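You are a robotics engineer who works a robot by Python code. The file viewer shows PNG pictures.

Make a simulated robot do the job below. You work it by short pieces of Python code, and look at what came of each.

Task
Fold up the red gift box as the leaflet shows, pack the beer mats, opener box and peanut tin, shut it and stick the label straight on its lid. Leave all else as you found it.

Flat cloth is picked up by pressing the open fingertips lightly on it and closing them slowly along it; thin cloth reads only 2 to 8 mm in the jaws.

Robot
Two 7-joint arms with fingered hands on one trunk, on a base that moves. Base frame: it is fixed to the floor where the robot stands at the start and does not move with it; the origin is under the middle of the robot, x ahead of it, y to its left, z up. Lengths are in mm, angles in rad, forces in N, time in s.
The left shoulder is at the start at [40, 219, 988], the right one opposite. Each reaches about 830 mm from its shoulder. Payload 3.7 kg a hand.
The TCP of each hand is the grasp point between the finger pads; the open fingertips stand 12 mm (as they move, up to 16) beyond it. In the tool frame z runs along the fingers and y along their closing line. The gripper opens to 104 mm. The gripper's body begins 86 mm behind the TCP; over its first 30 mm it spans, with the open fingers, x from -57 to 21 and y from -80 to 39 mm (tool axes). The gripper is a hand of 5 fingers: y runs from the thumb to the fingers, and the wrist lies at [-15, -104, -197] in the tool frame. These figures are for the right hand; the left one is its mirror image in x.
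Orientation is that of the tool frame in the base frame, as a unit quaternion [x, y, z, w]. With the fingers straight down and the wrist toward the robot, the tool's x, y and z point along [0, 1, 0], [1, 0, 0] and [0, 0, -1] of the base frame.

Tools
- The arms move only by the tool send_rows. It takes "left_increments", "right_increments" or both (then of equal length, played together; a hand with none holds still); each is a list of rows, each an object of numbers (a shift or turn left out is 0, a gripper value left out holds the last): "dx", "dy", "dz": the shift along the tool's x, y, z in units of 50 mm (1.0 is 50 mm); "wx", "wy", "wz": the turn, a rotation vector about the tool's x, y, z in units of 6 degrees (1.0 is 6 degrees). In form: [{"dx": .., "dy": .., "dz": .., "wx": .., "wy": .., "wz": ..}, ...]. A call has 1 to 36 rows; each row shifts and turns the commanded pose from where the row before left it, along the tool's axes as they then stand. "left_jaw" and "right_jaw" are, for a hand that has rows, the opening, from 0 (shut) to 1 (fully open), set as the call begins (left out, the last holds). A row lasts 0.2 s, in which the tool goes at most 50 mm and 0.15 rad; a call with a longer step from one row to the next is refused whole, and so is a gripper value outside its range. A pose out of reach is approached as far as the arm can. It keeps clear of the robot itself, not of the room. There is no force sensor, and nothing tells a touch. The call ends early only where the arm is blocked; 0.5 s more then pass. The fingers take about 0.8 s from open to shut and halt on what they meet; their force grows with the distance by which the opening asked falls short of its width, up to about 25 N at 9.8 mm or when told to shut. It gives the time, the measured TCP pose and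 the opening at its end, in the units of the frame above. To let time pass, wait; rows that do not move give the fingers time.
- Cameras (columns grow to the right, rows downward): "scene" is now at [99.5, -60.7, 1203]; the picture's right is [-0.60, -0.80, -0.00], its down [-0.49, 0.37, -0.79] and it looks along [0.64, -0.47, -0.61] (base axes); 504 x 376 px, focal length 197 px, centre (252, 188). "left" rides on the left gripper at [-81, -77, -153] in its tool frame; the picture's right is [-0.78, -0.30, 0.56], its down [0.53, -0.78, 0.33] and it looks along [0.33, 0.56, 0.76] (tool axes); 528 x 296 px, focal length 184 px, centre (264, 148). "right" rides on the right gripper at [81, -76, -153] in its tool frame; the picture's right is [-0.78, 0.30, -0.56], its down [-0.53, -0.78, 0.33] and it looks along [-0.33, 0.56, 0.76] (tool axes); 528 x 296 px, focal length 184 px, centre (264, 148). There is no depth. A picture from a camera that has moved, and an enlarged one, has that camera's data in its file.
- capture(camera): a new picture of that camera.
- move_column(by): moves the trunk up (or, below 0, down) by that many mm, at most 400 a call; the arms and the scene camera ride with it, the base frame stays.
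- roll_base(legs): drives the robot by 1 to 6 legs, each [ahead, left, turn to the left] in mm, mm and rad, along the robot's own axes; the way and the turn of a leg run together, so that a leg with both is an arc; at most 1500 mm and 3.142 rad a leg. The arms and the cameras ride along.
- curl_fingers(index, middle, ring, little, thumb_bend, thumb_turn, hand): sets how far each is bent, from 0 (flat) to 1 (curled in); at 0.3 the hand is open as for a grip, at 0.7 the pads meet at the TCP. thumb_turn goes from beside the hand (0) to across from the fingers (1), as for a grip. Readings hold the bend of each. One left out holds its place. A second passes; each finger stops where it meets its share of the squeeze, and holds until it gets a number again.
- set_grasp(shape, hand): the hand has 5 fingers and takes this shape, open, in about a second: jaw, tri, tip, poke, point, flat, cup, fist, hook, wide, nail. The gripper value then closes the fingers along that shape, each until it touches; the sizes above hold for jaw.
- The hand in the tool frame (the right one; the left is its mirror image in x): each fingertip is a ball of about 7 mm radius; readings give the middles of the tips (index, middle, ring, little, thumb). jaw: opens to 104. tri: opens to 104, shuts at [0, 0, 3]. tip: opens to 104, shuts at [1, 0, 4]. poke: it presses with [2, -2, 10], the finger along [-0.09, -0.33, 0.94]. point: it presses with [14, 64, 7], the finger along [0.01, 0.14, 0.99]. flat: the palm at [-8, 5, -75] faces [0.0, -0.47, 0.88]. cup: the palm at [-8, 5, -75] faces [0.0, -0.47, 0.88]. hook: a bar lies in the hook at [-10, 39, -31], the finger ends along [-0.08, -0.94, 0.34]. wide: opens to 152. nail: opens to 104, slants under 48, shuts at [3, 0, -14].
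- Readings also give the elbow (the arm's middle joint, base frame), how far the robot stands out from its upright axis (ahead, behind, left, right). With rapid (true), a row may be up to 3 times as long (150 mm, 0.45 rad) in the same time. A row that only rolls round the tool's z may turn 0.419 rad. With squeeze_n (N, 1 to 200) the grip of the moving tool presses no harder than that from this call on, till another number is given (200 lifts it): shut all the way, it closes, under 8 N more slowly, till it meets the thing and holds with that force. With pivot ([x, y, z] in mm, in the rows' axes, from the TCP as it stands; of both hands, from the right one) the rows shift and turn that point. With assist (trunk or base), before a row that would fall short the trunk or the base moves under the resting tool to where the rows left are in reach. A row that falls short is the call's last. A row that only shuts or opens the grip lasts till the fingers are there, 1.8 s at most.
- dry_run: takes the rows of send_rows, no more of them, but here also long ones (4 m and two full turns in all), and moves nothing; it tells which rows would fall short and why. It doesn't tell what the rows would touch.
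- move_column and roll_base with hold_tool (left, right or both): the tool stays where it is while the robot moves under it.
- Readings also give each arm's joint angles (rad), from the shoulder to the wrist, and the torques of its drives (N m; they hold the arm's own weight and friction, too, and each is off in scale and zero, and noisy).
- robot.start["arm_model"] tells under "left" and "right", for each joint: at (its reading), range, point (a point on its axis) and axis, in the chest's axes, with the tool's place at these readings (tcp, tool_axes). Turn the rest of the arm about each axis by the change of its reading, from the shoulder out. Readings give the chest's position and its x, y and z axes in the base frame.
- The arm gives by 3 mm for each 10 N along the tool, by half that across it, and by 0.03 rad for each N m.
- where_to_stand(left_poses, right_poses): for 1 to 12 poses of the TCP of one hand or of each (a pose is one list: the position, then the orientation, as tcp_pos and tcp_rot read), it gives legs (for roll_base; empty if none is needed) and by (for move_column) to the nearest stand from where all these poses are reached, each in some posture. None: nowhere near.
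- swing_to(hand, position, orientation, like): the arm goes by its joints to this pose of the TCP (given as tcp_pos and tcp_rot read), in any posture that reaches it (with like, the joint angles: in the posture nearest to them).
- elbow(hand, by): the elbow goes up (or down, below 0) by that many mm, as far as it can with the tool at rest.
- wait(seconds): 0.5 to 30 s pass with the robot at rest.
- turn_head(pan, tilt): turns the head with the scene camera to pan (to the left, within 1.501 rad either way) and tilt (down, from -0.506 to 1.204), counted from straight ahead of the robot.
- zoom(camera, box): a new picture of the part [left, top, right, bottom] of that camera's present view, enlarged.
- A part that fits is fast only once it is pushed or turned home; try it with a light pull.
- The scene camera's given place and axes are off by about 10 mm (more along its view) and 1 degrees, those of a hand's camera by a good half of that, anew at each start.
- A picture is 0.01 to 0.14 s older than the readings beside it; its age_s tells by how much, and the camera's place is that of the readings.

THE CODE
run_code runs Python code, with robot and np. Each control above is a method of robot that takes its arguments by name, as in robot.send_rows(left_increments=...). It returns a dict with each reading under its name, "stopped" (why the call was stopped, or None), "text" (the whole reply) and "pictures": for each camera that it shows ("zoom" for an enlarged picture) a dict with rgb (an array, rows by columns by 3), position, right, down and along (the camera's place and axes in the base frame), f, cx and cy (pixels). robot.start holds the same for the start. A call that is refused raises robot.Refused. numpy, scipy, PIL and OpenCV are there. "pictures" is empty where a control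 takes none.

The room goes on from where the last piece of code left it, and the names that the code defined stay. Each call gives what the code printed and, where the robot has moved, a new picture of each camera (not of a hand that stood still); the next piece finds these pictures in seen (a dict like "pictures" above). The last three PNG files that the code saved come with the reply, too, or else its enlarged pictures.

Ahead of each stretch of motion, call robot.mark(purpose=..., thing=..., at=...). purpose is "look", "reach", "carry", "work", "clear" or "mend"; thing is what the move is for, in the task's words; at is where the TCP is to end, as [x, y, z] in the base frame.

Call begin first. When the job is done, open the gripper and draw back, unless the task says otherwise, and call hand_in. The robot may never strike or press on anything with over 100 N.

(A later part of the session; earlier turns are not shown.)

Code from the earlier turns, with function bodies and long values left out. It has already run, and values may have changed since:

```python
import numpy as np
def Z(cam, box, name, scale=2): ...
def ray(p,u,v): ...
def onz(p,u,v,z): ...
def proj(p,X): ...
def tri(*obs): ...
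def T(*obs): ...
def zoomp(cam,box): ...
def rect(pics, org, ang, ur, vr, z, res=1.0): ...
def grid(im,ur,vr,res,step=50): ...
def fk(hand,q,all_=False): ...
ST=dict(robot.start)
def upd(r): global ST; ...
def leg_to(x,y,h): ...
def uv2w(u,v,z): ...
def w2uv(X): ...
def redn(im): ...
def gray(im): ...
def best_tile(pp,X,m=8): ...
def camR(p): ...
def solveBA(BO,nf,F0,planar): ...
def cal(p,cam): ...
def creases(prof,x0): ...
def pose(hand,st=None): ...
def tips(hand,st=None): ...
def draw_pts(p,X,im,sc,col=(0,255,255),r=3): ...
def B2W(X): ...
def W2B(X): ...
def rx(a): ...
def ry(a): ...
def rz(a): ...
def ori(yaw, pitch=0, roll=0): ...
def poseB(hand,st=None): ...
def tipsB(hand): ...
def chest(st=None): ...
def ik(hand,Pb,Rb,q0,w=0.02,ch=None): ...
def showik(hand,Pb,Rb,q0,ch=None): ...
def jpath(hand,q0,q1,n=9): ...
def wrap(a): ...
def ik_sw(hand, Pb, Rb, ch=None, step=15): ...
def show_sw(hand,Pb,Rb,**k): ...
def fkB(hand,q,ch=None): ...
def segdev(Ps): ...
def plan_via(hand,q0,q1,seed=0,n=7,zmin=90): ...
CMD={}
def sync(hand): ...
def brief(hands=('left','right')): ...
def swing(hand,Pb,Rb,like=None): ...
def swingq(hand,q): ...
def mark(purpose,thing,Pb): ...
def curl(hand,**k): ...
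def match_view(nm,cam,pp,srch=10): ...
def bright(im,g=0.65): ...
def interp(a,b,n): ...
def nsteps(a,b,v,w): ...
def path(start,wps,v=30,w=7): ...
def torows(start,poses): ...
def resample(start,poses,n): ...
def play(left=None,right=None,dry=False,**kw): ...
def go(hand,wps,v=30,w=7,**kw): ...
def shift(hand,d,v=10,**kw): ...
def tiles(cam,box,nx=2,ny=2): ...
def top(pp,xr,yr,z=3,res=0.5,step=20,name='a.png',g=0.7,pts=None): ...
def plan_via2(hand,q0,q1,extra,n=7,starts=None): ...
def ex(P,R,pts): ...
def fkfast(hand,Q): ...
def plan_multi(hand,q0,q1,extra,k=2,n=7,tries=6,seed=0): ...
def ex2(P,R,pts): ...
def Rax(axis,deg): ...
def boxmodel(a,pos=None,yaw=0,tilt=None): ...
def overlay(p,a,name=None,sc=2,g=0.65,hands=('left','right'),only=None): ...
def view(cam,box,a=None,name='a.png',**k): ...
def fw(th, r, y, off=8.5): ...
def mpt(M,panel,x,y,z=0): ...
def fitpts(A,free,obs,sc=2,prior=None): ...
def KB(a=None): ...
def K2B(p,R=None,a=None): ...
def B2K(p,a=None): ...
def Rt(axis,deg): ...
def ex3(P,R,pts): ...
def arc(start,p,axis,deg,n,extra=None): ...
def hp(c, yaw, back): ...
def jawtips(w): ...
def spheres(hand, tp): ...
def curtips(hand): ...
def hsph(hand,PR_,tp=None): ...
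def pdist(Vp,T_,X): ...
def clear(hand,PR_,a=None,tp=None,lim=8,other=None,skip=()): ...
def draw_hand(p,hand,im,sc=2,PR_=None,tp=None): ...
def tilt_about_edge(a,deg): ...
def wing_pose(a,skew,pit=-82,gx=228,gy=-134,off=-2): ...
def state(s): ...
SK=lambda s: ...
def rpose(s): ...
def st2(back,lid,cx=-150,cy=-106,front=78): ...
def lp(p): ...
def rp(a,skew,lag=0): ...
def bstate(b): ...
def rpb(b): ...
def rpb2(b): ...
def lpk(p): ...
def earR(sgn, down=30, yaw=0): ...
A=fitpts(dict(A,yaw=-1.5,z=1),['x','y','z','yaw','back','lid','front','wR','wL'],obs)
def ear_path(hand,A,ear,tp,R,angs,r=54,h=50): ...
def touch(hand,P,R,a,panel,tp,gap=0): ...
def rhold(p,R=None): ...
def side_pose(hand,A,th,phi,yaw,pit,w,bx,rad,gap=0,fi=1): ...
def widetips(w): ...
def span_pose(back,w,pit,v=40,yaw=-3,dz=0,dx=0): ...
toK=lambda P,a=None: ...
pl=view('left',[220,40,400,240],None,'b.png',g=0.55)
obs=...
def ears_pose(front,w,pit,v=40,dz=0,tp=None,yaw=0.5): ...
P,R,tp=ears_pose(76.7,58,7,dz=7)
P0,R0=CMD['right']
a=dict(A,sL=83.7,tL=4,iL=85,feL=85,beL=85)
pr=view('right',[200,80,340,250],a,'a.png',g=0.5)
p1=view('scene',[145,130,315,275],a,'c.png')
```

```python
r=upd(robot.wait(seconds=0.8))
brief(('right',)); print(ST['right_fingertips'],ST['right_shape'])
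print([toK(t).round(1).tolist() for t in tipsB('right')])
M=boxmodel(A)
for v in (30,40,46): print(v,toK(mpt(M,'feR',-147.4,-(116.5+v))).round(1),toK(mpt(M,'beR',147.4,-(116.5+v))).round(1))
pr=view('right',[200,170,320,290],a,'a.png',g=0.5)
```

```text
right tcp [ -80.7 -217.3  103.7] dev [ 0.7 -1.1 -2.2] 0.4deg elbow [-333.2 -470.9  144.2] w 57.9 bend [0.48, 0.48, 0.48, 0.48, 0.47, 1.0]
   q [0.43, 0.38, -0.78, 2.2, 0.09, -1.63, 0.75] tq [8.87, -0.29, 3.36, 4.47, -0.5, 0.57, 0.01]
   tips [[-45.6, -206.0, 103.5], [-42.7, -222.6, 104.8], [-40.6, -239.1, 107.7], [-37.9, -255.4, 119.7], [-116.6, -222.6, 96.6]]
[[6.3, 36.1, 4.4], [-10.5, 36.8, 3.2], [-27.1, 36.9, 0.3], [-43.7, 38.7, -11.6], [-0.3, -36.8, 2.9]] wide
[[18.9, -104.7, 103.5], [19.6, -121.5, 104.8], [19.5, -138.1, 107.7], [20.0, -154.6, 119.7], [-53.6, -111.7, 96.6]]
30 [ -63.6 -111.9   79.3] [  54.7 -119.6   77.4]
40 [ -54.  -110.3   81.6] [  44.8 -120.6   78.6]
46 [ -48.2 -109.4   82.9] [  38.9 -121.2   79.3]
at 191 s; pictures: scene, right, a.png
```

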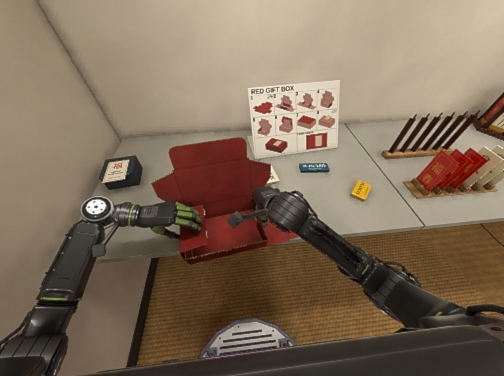

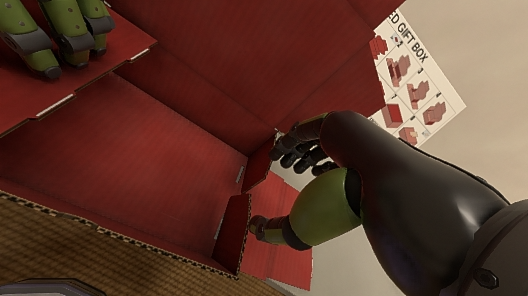

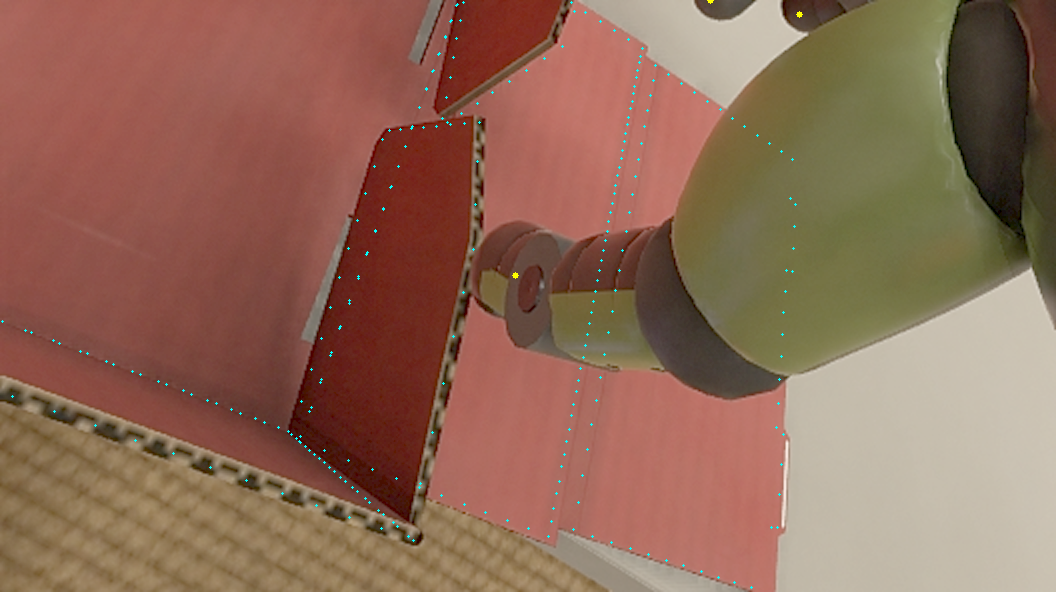

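```python
tp=np.array(ST['right_fingertips'],float)
W=[]
for f,pit,dz in [(76.7,8,1),(77.5,8,-5),(82,8,-6),(86,8,-7),(89,7,-7),(89.5,1.5,-7)]:
    P,R,_=ears_pose(f,58,pit,dz=dz,tp=tp); P=P+[0,1.2,0]; W.append((P,R)); print(P.round(1),toK(P+R@tp[4]).round(1),toK(P+R@tp[1]).round(1))
mark('mend','right ears of the gift box',W[-1][0])
r=play(right=path(CMD['right'],W,v=7,w=3))
brief(('right',)); print(ST['right_fingertips'])
print([toK(t).round(1).tolist() for t in tipsB('right')])
a=dict(A,sL=83.7,tL=4,iL=85,feL=85,beL=85,front=89,back=88)
pr=view('right',[200,110,340,280],a,'a.png',g=0.5)
pl=view('left',[220,40,400,240],a,'b.png',g=0.55)
p1=view('scene',[145,130,315,275],a,'c.png')
```

```text
[ -81.5 -214.7   98.1] [ -53.8 -109.1   90.1] [  19.2 -118.7  100. ]
[ -80.4 -214.6   91.8] [ -52.7 -109.1   83.8] [  20.3 -118.7   93.7]
[ -74.4 -213.8   88.7] [ -46.6 -109.1   80.7] [  26.4 -118.7   90.7]
[ -69.2 -213.1   85.5] [ -41.4 -109.1   77.5] [  31.6 -118.7   87.4]
[ -65.2 -212.5   82.9] [ -37.6 -109.1   75.6] [  35.6 -118.7   84.3]
[ -64.1 -212.4   79.1] [ -36.9 -109.1   75.2] [  36.7 -118.7   76.9]
right tcp [ -62.9 -212.6   84.2] dev [ 1.2 -0.3  5.1] 0.3deg elbow [-320.5 -455.7  146.5] w 55.8 bend [0.48, 0.52, 0.48, 0.48, 0.49, 1.0]
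   q [0.47, 0.33, -0.76, 2.06, 0.16, -1.62, 0.72] tq [4.5, 1.59, 0.8, 1.22, 0.22, -0.35, -0.08]
   tips [[-27.9, -201.4, 80.9], [-29.3, -219.3, 82.5], [-22.6, -234.4, 85.0], [-18.9, -250.7, 96.9], [-99.2, -218.0, 80.2]]
[[6.3, 36.1, 4.4], [-11.2, 32.3, 2.6], [-27.1, 36.9, 0.3], [-43.7, 38.7, -11.6], [-0.3, -36.8, 2.9]]
[[37.1, -102.4, 80.9], [33.4, -119.9, 82.5], [38.0, -135.8, 85.0], [39.5, -152.4, 96.9], [-35.8, -109.4, 80.2]]
at 193 s; pictures: scene, right, a.png, b.png, c.png
```

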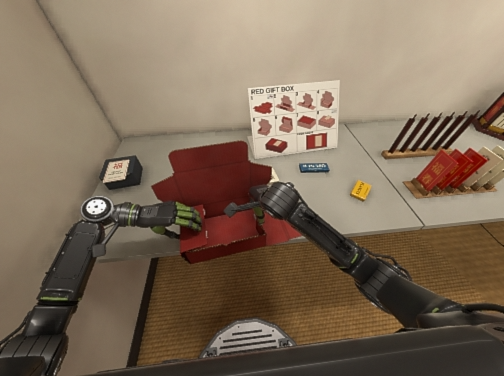

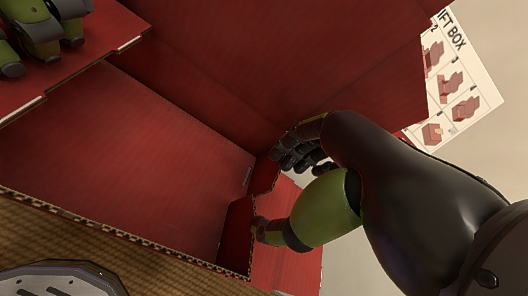

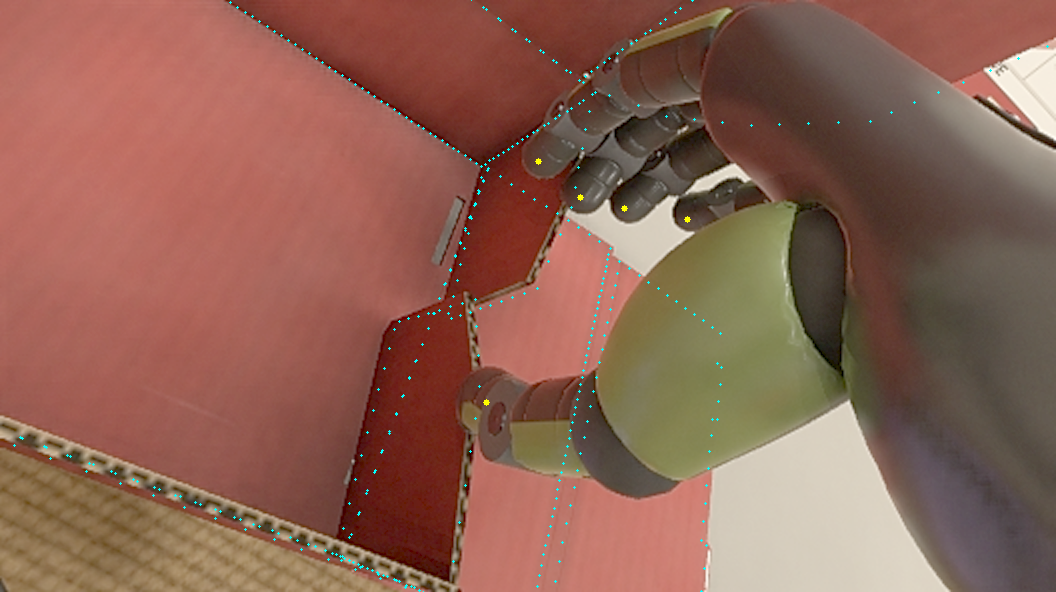

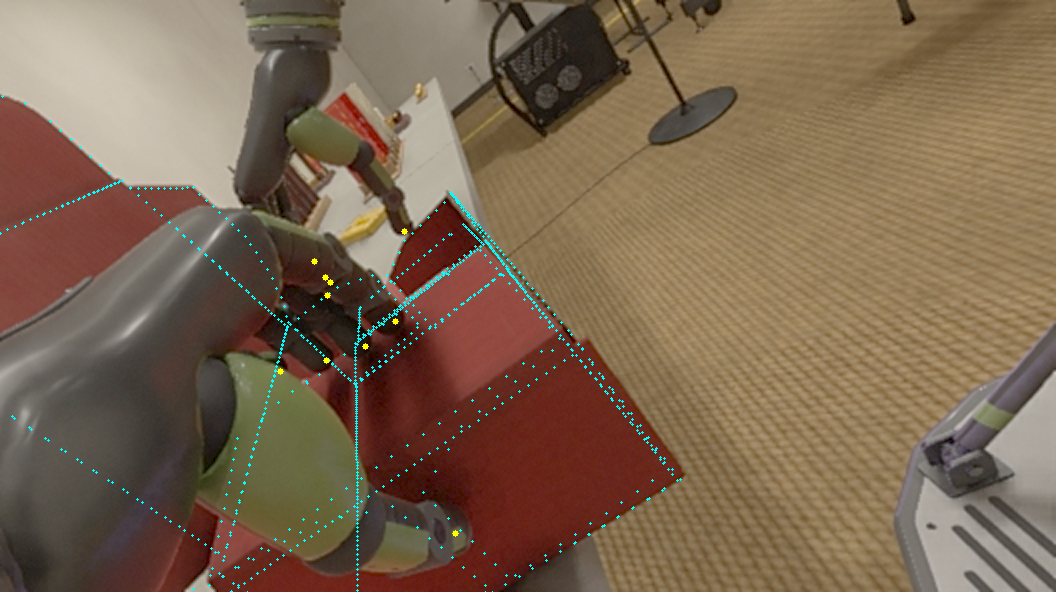

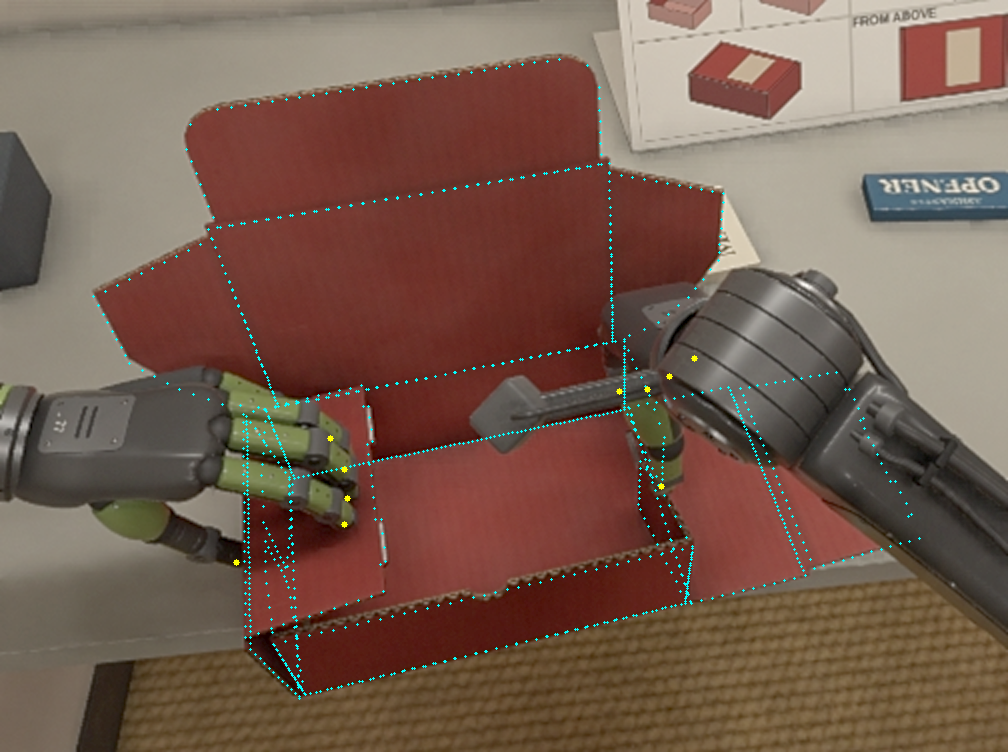

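```python
A.update(front=90,back=87.5)
K2=[(90,90,90,30,66,-6,53,0),(90,105,90,24,64,-5,53,0),(90,120,90,17,57,-4,53,0),(90,135,90,12,48,-3,53,0),(90,150,90,8,38,-2,54,0),(90,165,90,4,25,-2,55,0),(90,180,90,0,11,-2,55,0)]
SP2=[side_pose('left',A,*k) for k in K2]
oth=hsph('right',poseB('right'))[0]
for s in SP2: print(s[0].round(1),clear('left',s[:2],s[2],s[3],lim=3,other=oth))
print(CMD['left'][0])
mark('work','left inner side wall of the gift box',SP2[2][0])
r=go('left',[SP2[0][:2],SP2[1][:2]],v=8,w=4)
brief(('left',))
r=go('left',[SP2[2][:2]],v=6,w=4,left_jaw=0.55)
brief()
print([toK(t).round(1).tolist() for t in tipsB('left')])
a=dict(A,sL=90,tL=45,iL=72,feL=89,beL=89)
pr=view('right',[0,0,300,200],a,'a.png',g=0.5)
pl=view('left',[220,60,400,260],a,'b.png',g=0.55)
p1=view('scene',[160,185,250,275],a,'c.png')
```

```text
[-108.2   -8.2   78.7] {'iL:index_tip': 1, 'iL:middle_tip': 0}
[-107.2   -8.7   68.4] {'iL:index_tip': 0, 'iL:middle_tip': 0}
[-106.2   -8.3   59.9] {'iL:index_tip': 0, 'iL:middle_tip': 0}
[-105.5   -6.2   50.8] {'sL:thumb_tip': 3, 'iL:index_tip': 0, 'iL:middle_tip': 0}
[-105.    -2.4   41.5] {'sL:thumb_tip': 2, 'iL:ring_tip': 2, 'iL:index_tip': 0, 'iL:middle_tip': 0}
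[-105.6    2.5   33.9] {'sL:thumb_tip': 1, 'iL:ring_tip': 2, 'iL:index_tip': 0, 'iL:middle_tip': 0}
[-106.5    9.    29.1] {'sL:thumb_tip': 1, 'iL:ring_tip': 1, 'iL:little_tip': 2, 'iL:index_tip': 0, 'iL:middle_tip': 0}
[-106.2   -3.3   84.4]
left tcp [-109.3   -5.5   65.9] dev [-2.1  3.2 -2.5] 1.1deg elbow [-397.8  234.9  146.9] w 68.0 bend [0.44, 0.44, 0.44, 0.45, 0.44, 0.99]
   q [0.19, 0.55, -0.18, 1.78, 1.53, -1.37, -1.12] tq [7.54, 5.28, 3.97, 5.14, 0.62, 0.45, 0.21]
   tips [[-110.2, -45.1, 78.1], [-93.3, -41.9, 77.5], [-76.7, -39.6, 82.0], [-63.2, -32.3, 93.6], [-114.3, 31.9, 47.0]]
left tcp [-109.5   -5.4   57.4] dev [-3.3  2.9 -2.5] 1.4deg elbow [-385.6  237.8  152.6] w 57.7 bend [0.47, 0.46, 0.5, 0.5, 0.48, 1.0]
   q [0.23, 0.56, -0.25, 1.81, 1.42, -1.38, -1.03] tq [8.2, 5.27, 3.96, 4.54, 0.42, 0.59, 0.13]
   tips [[-109.9, -42.5, 63.3], [-93.9, -40.9, 63.0], [-77.7, -34.6, 67.1], [-64.0, -30.0, 78.6], [-113.6, 26.6, 45.9]]
right tcp [ -66.1 -212.    87.1] dev [-2.   0.4  8. ] 1.1deg elbow [-324.7 -455.9  144.5] w 58.6 bend [0.48, 0.48, 0.48, 0.48, 0.47, 1.0]
   q [0.47, 0.34, -0.77, 2.07, 0.14, -1.61, 0.72] tq [4.25, 2.54, 1.05, -0.56, 0.13, -0.11, -0.04]
   tips [[-31.0, -200.8, 84.3], [-28.7, -217.9, 84.2], [-25.9, -233.8, 88.5], [-22.4, -250.0, 100.5], [-103.5, -216.6, 82.1]]
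[[-23.2, 66.0, 63.3], [-7.1, 65.4, 63.0], [9.8, 69.5, 67.1], [24.0, 72.3, 78.6], [-17.7, 135.0, 45.9]]
at 197 s; pictures: scene, left, a.png, b.png, c.png
```

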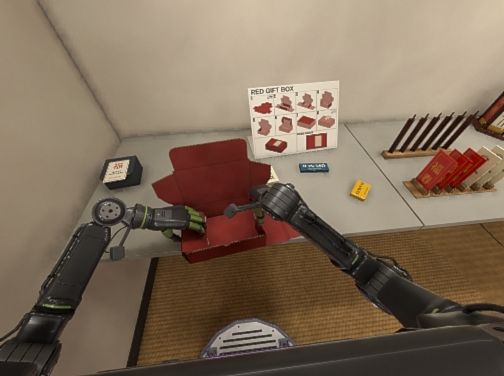

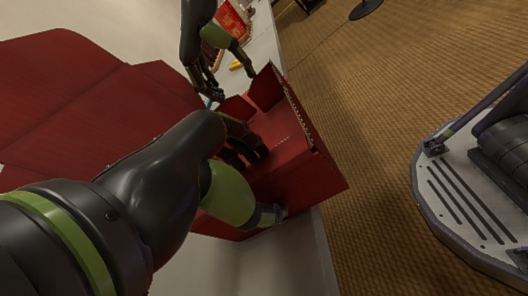

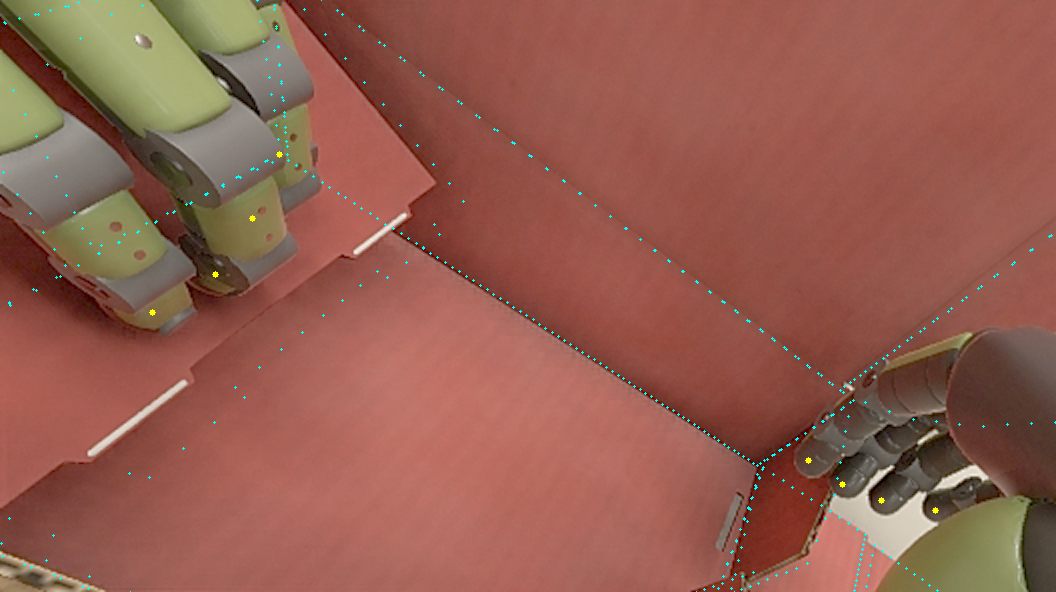

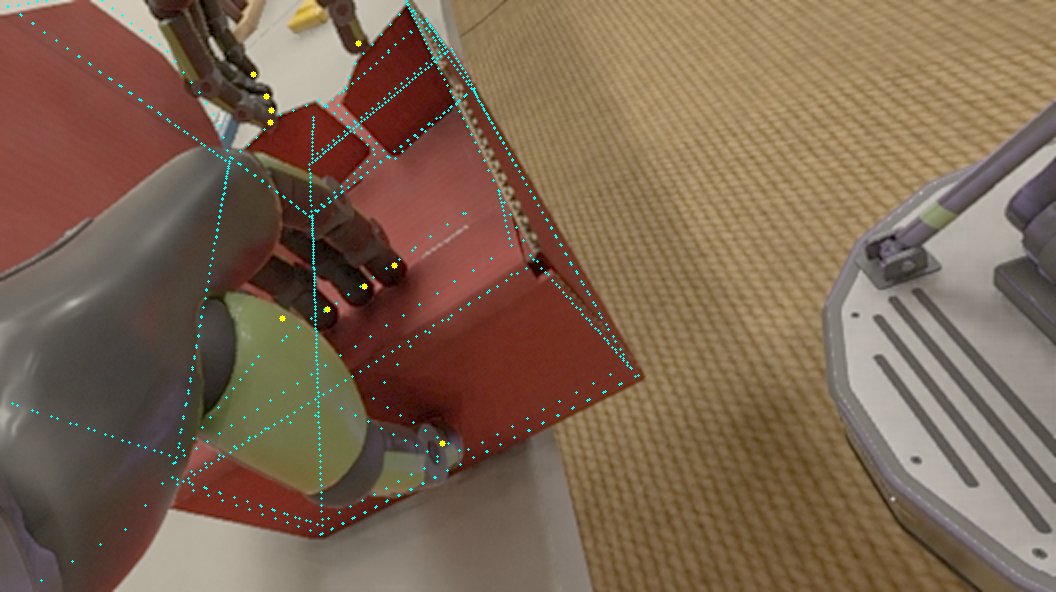

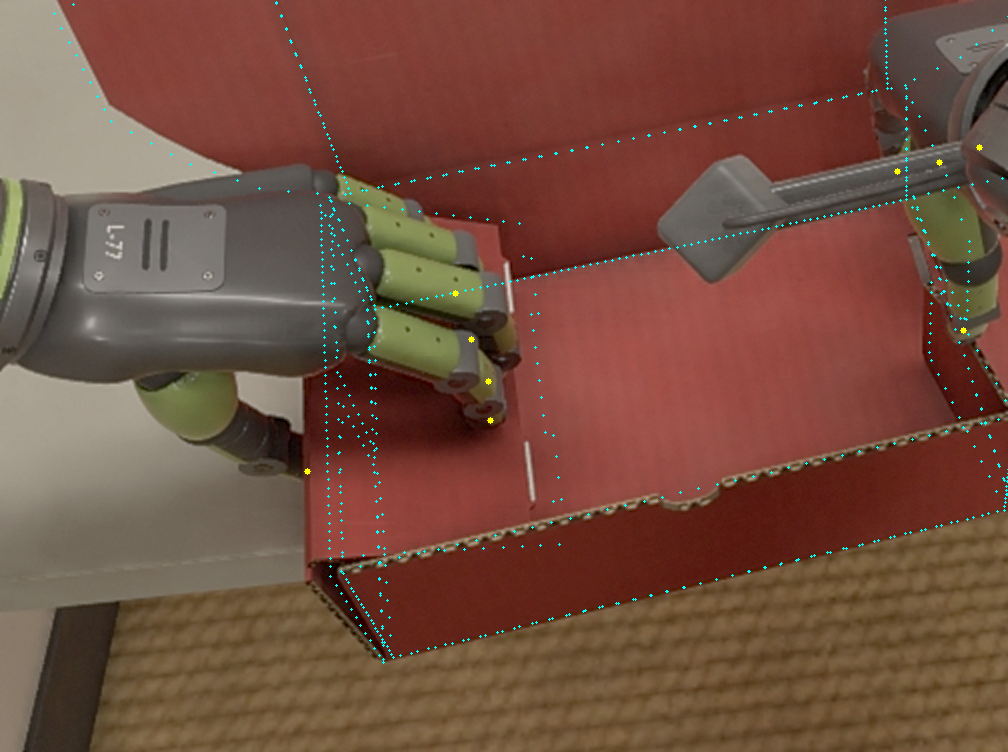

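```python
sync('left')
r=go('left',[(SP2[3][0]+[0,-1.5,0],SP2[3][1])],v=6,w=4,left_jaw=0.46)
brief(('left',))
r=go('left',[(SP2[4][0]+[0,-1.5,0],SP2[4][1])],v=6,w=4,left_jaw=0.365)
brief()
print([toK(t).round(1).tolist() for t in tipsB('left')])
a=dict(A,sL=90,tL=45,iL=105,feL=89,beL=89)
pr=view('right',[0,0,300,200],a,'a.png',g=0.5)
pl=view('left',[220,60,400,260],a,'b.png',g=0.55)
p1=view('scene',[160,185,250,275],a,'c.png')
```

```text
left tcp [-105.6   -6.1   50.9] dev [-0.1  1.6  0.1] 0.2deg elbow [-377.3  235.5  153.5] w 46.3 bend [0.52, 0.51, 0.54, 0.55, 0.53, 1.0]
   q [0.27, 0.56, -0.3, 1.8, 1.35, -1.4, -0.99] tq [8.51, 4.67, 3.89, 5.3, 0.56, 0.95, 0.11]
   tips [[-107.7, -36.5, 52.7], [-89.5, -36.2, 53.5], [-73.9, -29.3, 56.9], [-59.7, -26.1, 68.4], [-110.4, 21.8, 42.5]]
left tcp [-105.3   -2.    42.8] dev [-0.3  1.9  1.3] 0.4deg elbow [-372.   237.9  155.4] w 34.8 bend [0.58, 0.58, 0.59, 0.59, 0.58, 1.0]
   q [0.29, 0.56, -0.34, 1.8, 1.29, -1.41, -0.96] tq [8.07, 3.1, 3.5, 4.84, 0.39, 1.07, 0.12]
   tips [[-108.3, -26.0, 42.5], [-91.2, -23.4, 43.0], [-74.3, -20.0, 45.8], [-59.4, -17.7, 58.2], [-108.7, 16.3, 38.1]]
right tcp [ -65.8 -211.    85.7] dev [-1.7  1.4  6.6] 0.8deg elbow [-321.7 -455.3  145.3] w 58.3 bend [0.48, 0.45, 0.48, 0.48, 0.49, 1.0]
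   q [0.47, 0.34, -0.77, 2.06, 0.15, -1.61, 0.72] tq [5.0, 1.55, 1.22, -0.47, 0.35, -0.48, -0.12]
   tips [[-30.7, -199.8, 82.7], [-24.3, -216.5, 83.1], [-25.5, -232.8, 86.9], [-21.9, -249.0, 98.9], [-101.2, -215.6, 80.2]]
[[-19.4, 82.1, 42.5], [-2.1, 82.5, 43.0], [15.1, 83.5, 45.8], [30.1, 83.8, 58.2], [-14.2, 124.1, 38.1]]
at 199 s; pictures: scene, left, a.png, b.png, c.png
```

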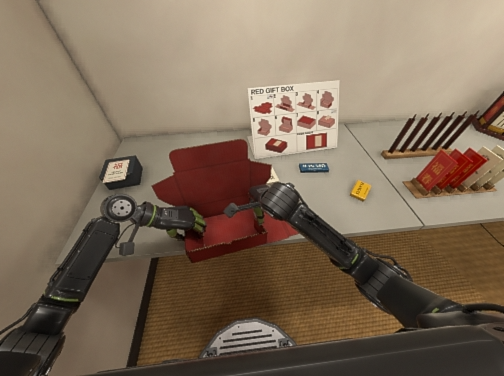

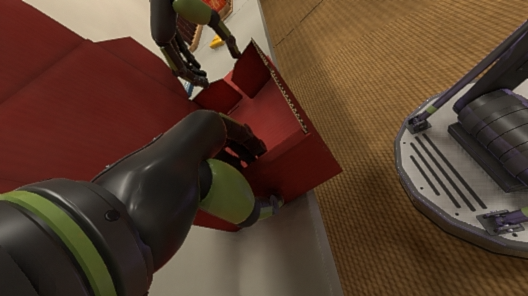

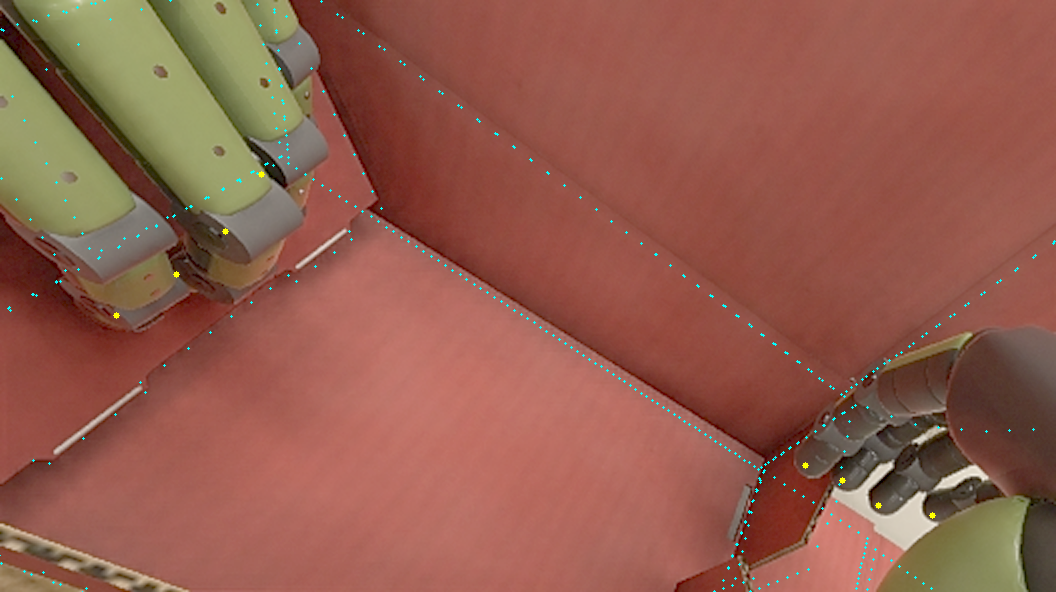

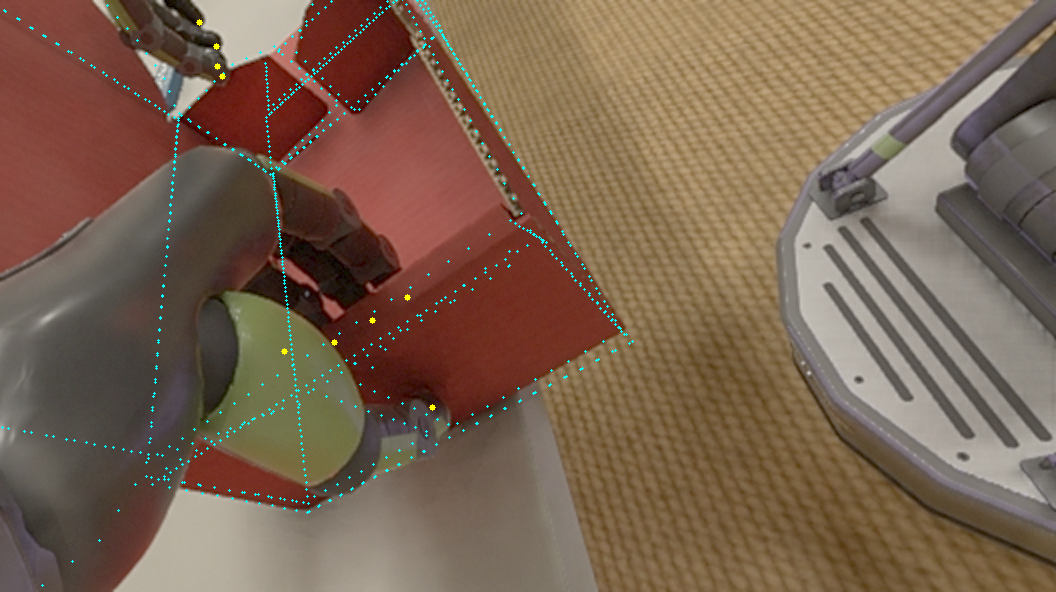

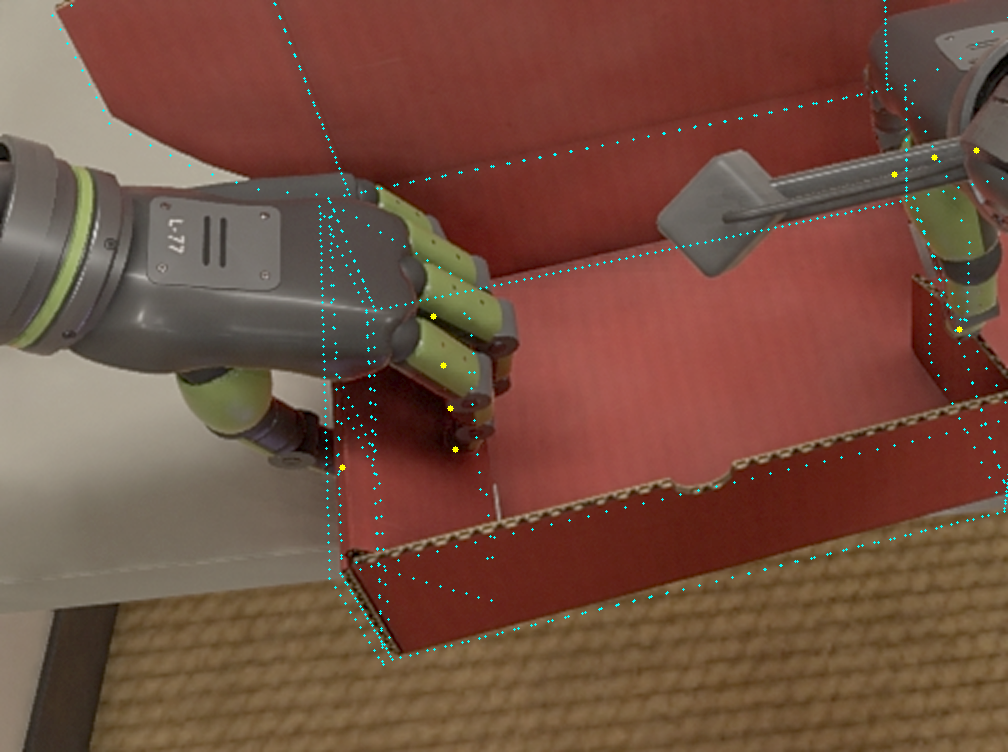

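```python
A.update(x=-75.5,y=-108.3,yaw=8.0)
SP2=[side_pose('left',A,*k) for k in K2]
mark('work','left inner side wall of the gift box',SP2[6][0])
r=go('left',[(SP2[5][0]+[-2,0,0],SP2[5][1])],v=5,w=4,left_jaw=0.23)
brief(('left',))
r=play(left=path(CMD['left'],[(SP2[6][0]+[-2,0,0],SP2[6][1])],v=5,w=4)+[(SP2[6][0]+[-2,0,0],SP2[6][1])]*3,left_jaw=0.0)
brief()
print([toK(t).round(1).tolist() for t in tipsB('left')])
a=dict(A,sL=90,tL=90,iL=90,feL=89,beL=89)
pr=view('right',[0,0,200,150],None,'a.png',g=0.5)
pl=view('left',[220,60,400,260],a,'b.png',g=0.55)
p1=view('scene',[160,185,250,275],a,'c.png')
```

```text
left tcp [-104.3    2.    33.6] dev [ 1.4  3.1 -0.3] 0.3deg elbow [-365.5  239.3  156.8] w 22.7 bend [0.66, 0.65, 0.63, 0.63, 0.63, 1.0]
   q [0.31, 0.56, -0.37, 1.8, 1.24, -1.43, -0.92] tq [7.82, 1.56, 2.78, 5.23, 0.83, 1.01, 0.17]
   tips [[-107.9, -14.3, 32.7], [-91.5, -12.3, 32.6], [-74.1, -9.5, 35.5], [-59.2, -8.9, 46.9], [-105.4, 11.5, 32.1]]
left tcp [-104.8    4.6   31.7] dev [ 1.8 -0.6  2.6] 0.5deg elbow [-360.6  237.5  158.7] w 13.9 bend [0.68, 0.67, 0.67, 0.67, 0.67, 1.0]
   q [0.33, 0.57, -0.4, 1.81, 1.19, -1.45, -0.88] tq [6.99, 4.6, 3.53, 3.54, -0.37, 0.28, 0.1]
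   tips [[-108.0, -7.6, 28.9], [-91.6, -5.7, 30.0], [-76.5, -3.9, 32.7], [-61.0, -1.5, 43.9], [-105.7, 10.9, 32.0]]
right tcp [ -63.2 -213.3   86.4] dev [ 0.9 -0.9  7.3] 0.4deg elbow [-319.8 -453.1  148.1] w 58.0 bend [0.48, 0.48, 0.48, 0.48, 0.47, 0.99]
   q [0.48, 0.33, -0.76, 2.05, 0.17, -1.62, 0.71] tq [4.74, 1.16, 0.62, 1.01, 0.42, -0.57, -0.14]
   tips [[-29.7, -203.3, 82.9], [-26.9, -219.4, 83.0], [-22.9, -235.0, 86.9], [-19.1, -251.3, 98.8], [-99.9, -217.2, 82.7]]
[[-18.2, 104.3, 28.9], [-1.7, 103.8, 30.0], [13.5, 103.6, 32.7], [29.3, 103.8, 43.9], [-13.3, 122.2, 32.0]]
at 201 s; pictures: scene, left, a.png, b.png, c.png
```

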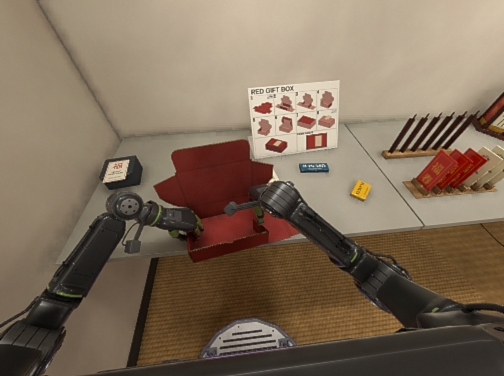

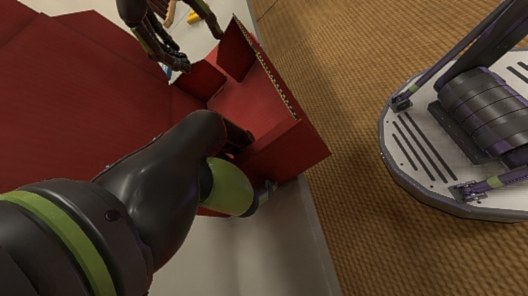

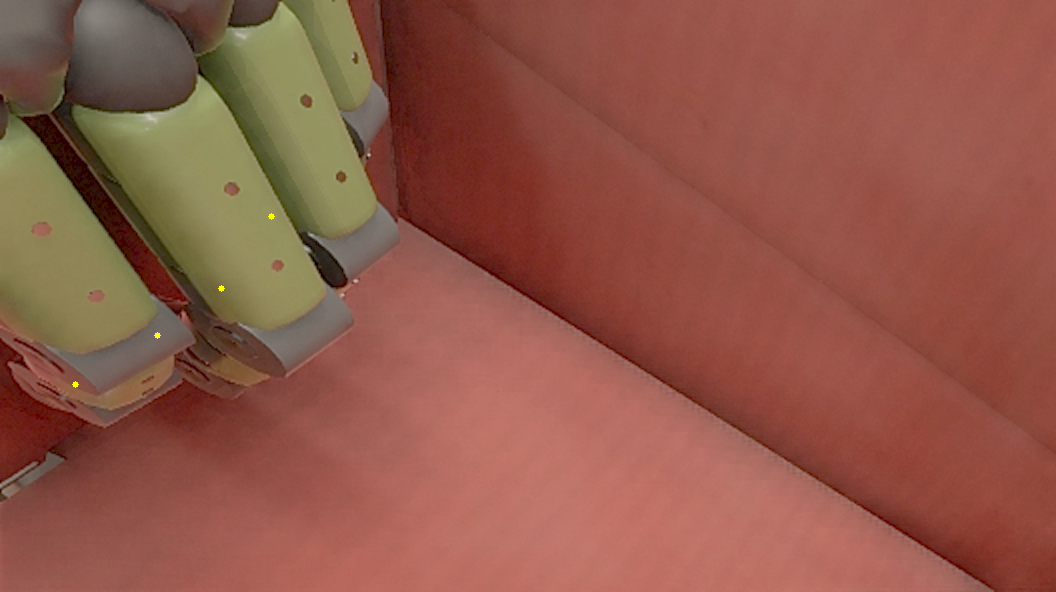

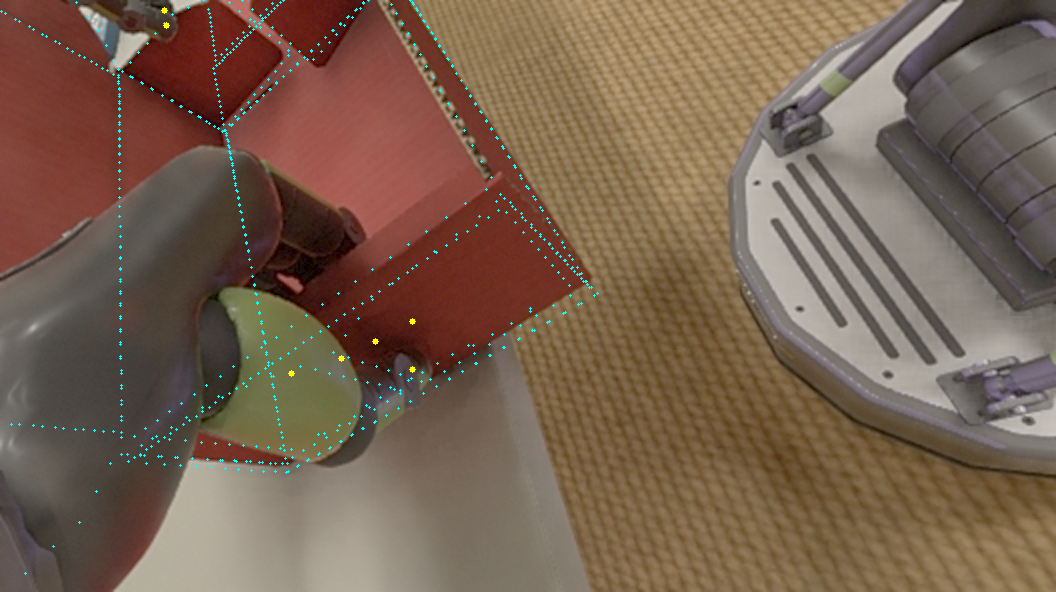

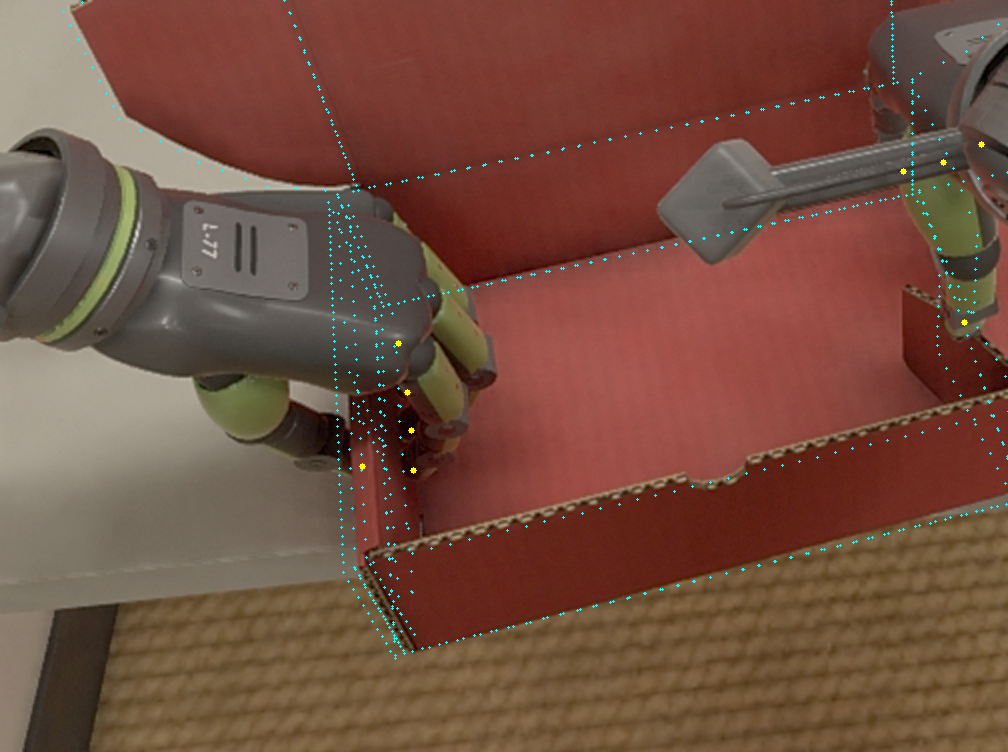

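```python
pr=view('right',[0,70,70,130],None,'a.png',g=0.5)
p1=view('scene',[182,222,212,268],None,'c.png',g=0.5)
pl=view('left',[280,100,350,170],None,'b.png',g=0.5)
```

```text
at 201 s; pictures: a.png, c.png, b.png
```

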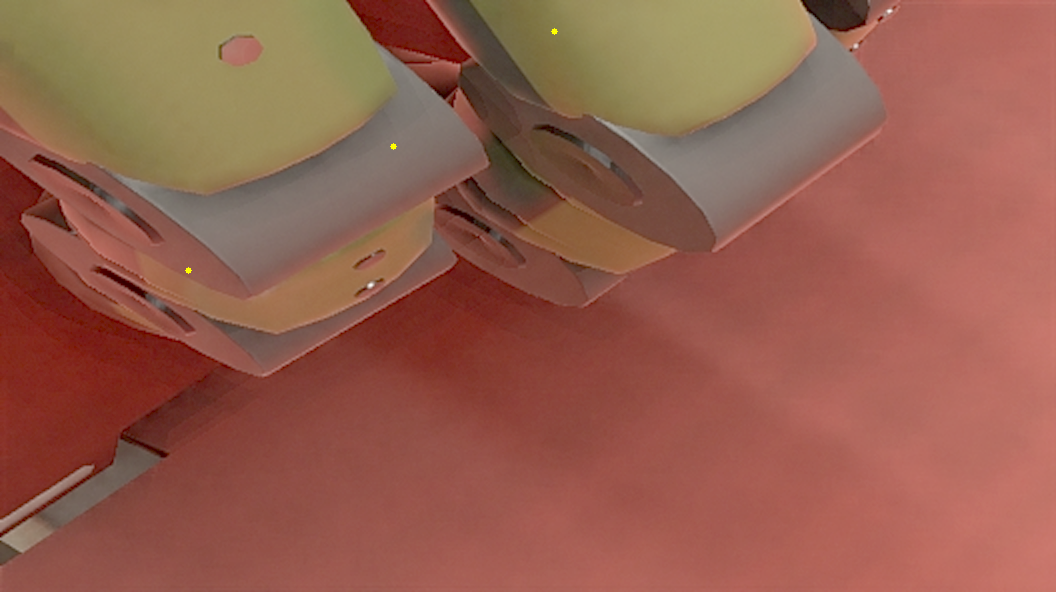

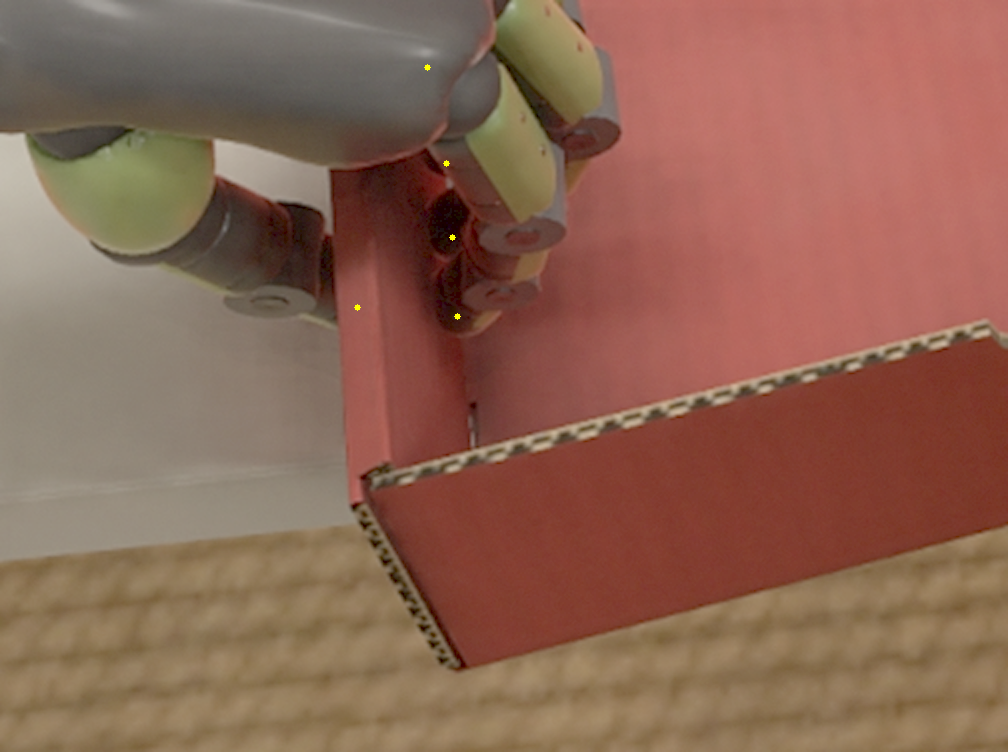

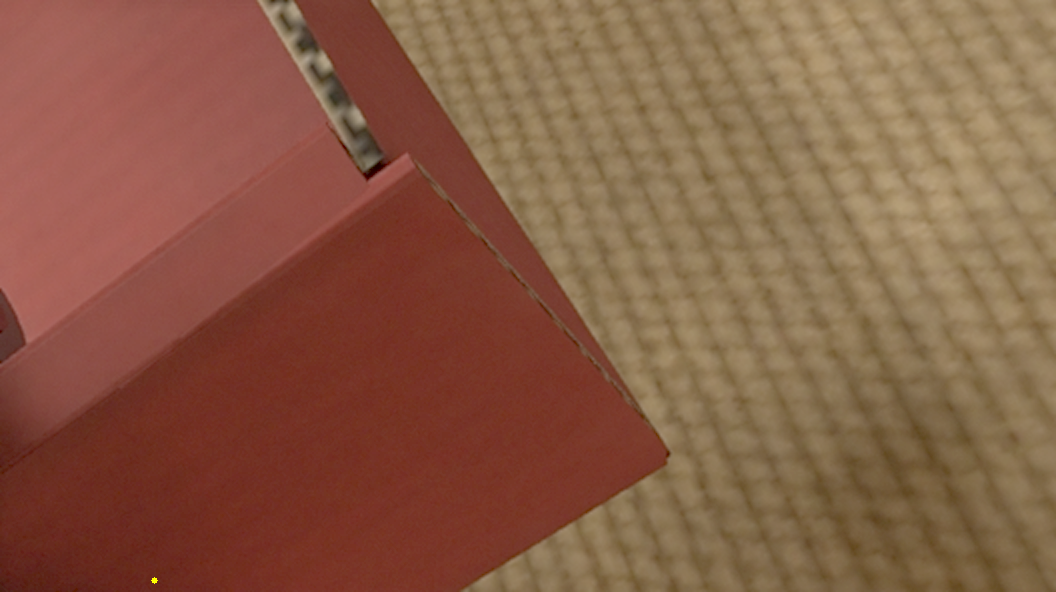

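```python
P,R=CMD['left']
r=play(left=[(P+[0,0,-3],R),(P+[0,0,-6],R),(P+[0,0,-6],R)])
brief(('left',))
pr0=view('right',[0,70,70,130],None,'a.png',g=0.5)
mark('clear','left side wall of the gift box',P)
r=play(left=[(P+[0,0,-1],R)]*4,left_jaw=0.36)
brief(('left',))
pr=view('right',[0,20,140,130],None,'b.png',g=0.5)
p1=view('scene',[172,195,232,268],None,'c.png',g=0.5)
```

```text
left tcp [-105.6    5.    30.4] dev [ 1.  -0.3  7.3] 0.7deg elbow [-358.1  237.1  158.7] w 13.9 bend [0.68, 0.68, 0.67, 0.68, 0.67, 1.0]
   q [0.33, 0.57, -0.41, 1.81, 1.19, -1.44, -0.89] tq [4.14, 5.12, 2.13, 1.38, -1.47, 0.16, 0.05]
   tips [[-108.9, -7.2, 27.6], [-92.5, -5.4, 28.8], [-75.9, -3.2, 31.3], [-61.7, -0.6, 42.3], [-106.5, 11.2, 30.7]]
left tcp [-105.5    5.9   28.7] dev [1.1 0.6 0.6] 0.4deg elbow [-362.7  237.5  156.3] w 38.7 bend [0.56, 0.56, 0.55, 0.56, 0.55, 1.0]
   q [0.33, 0.57, -0.41, 1.81, 1.18, -1.45, -0.88] tq [8.42, 5.58, 4.81, 5.21, 0.31, 0.4, 0.2]
   tips [[-107.6, -21.1, 25.4], [-90.5, -17.9, 24.3], [-74.2, -17.7, 28.3], [-59.8, -15.1, 40.4], [-109.4, 32.9, 25.1]]
at 204 s; pictures: scene, left, a.png, b.png, c.png
```

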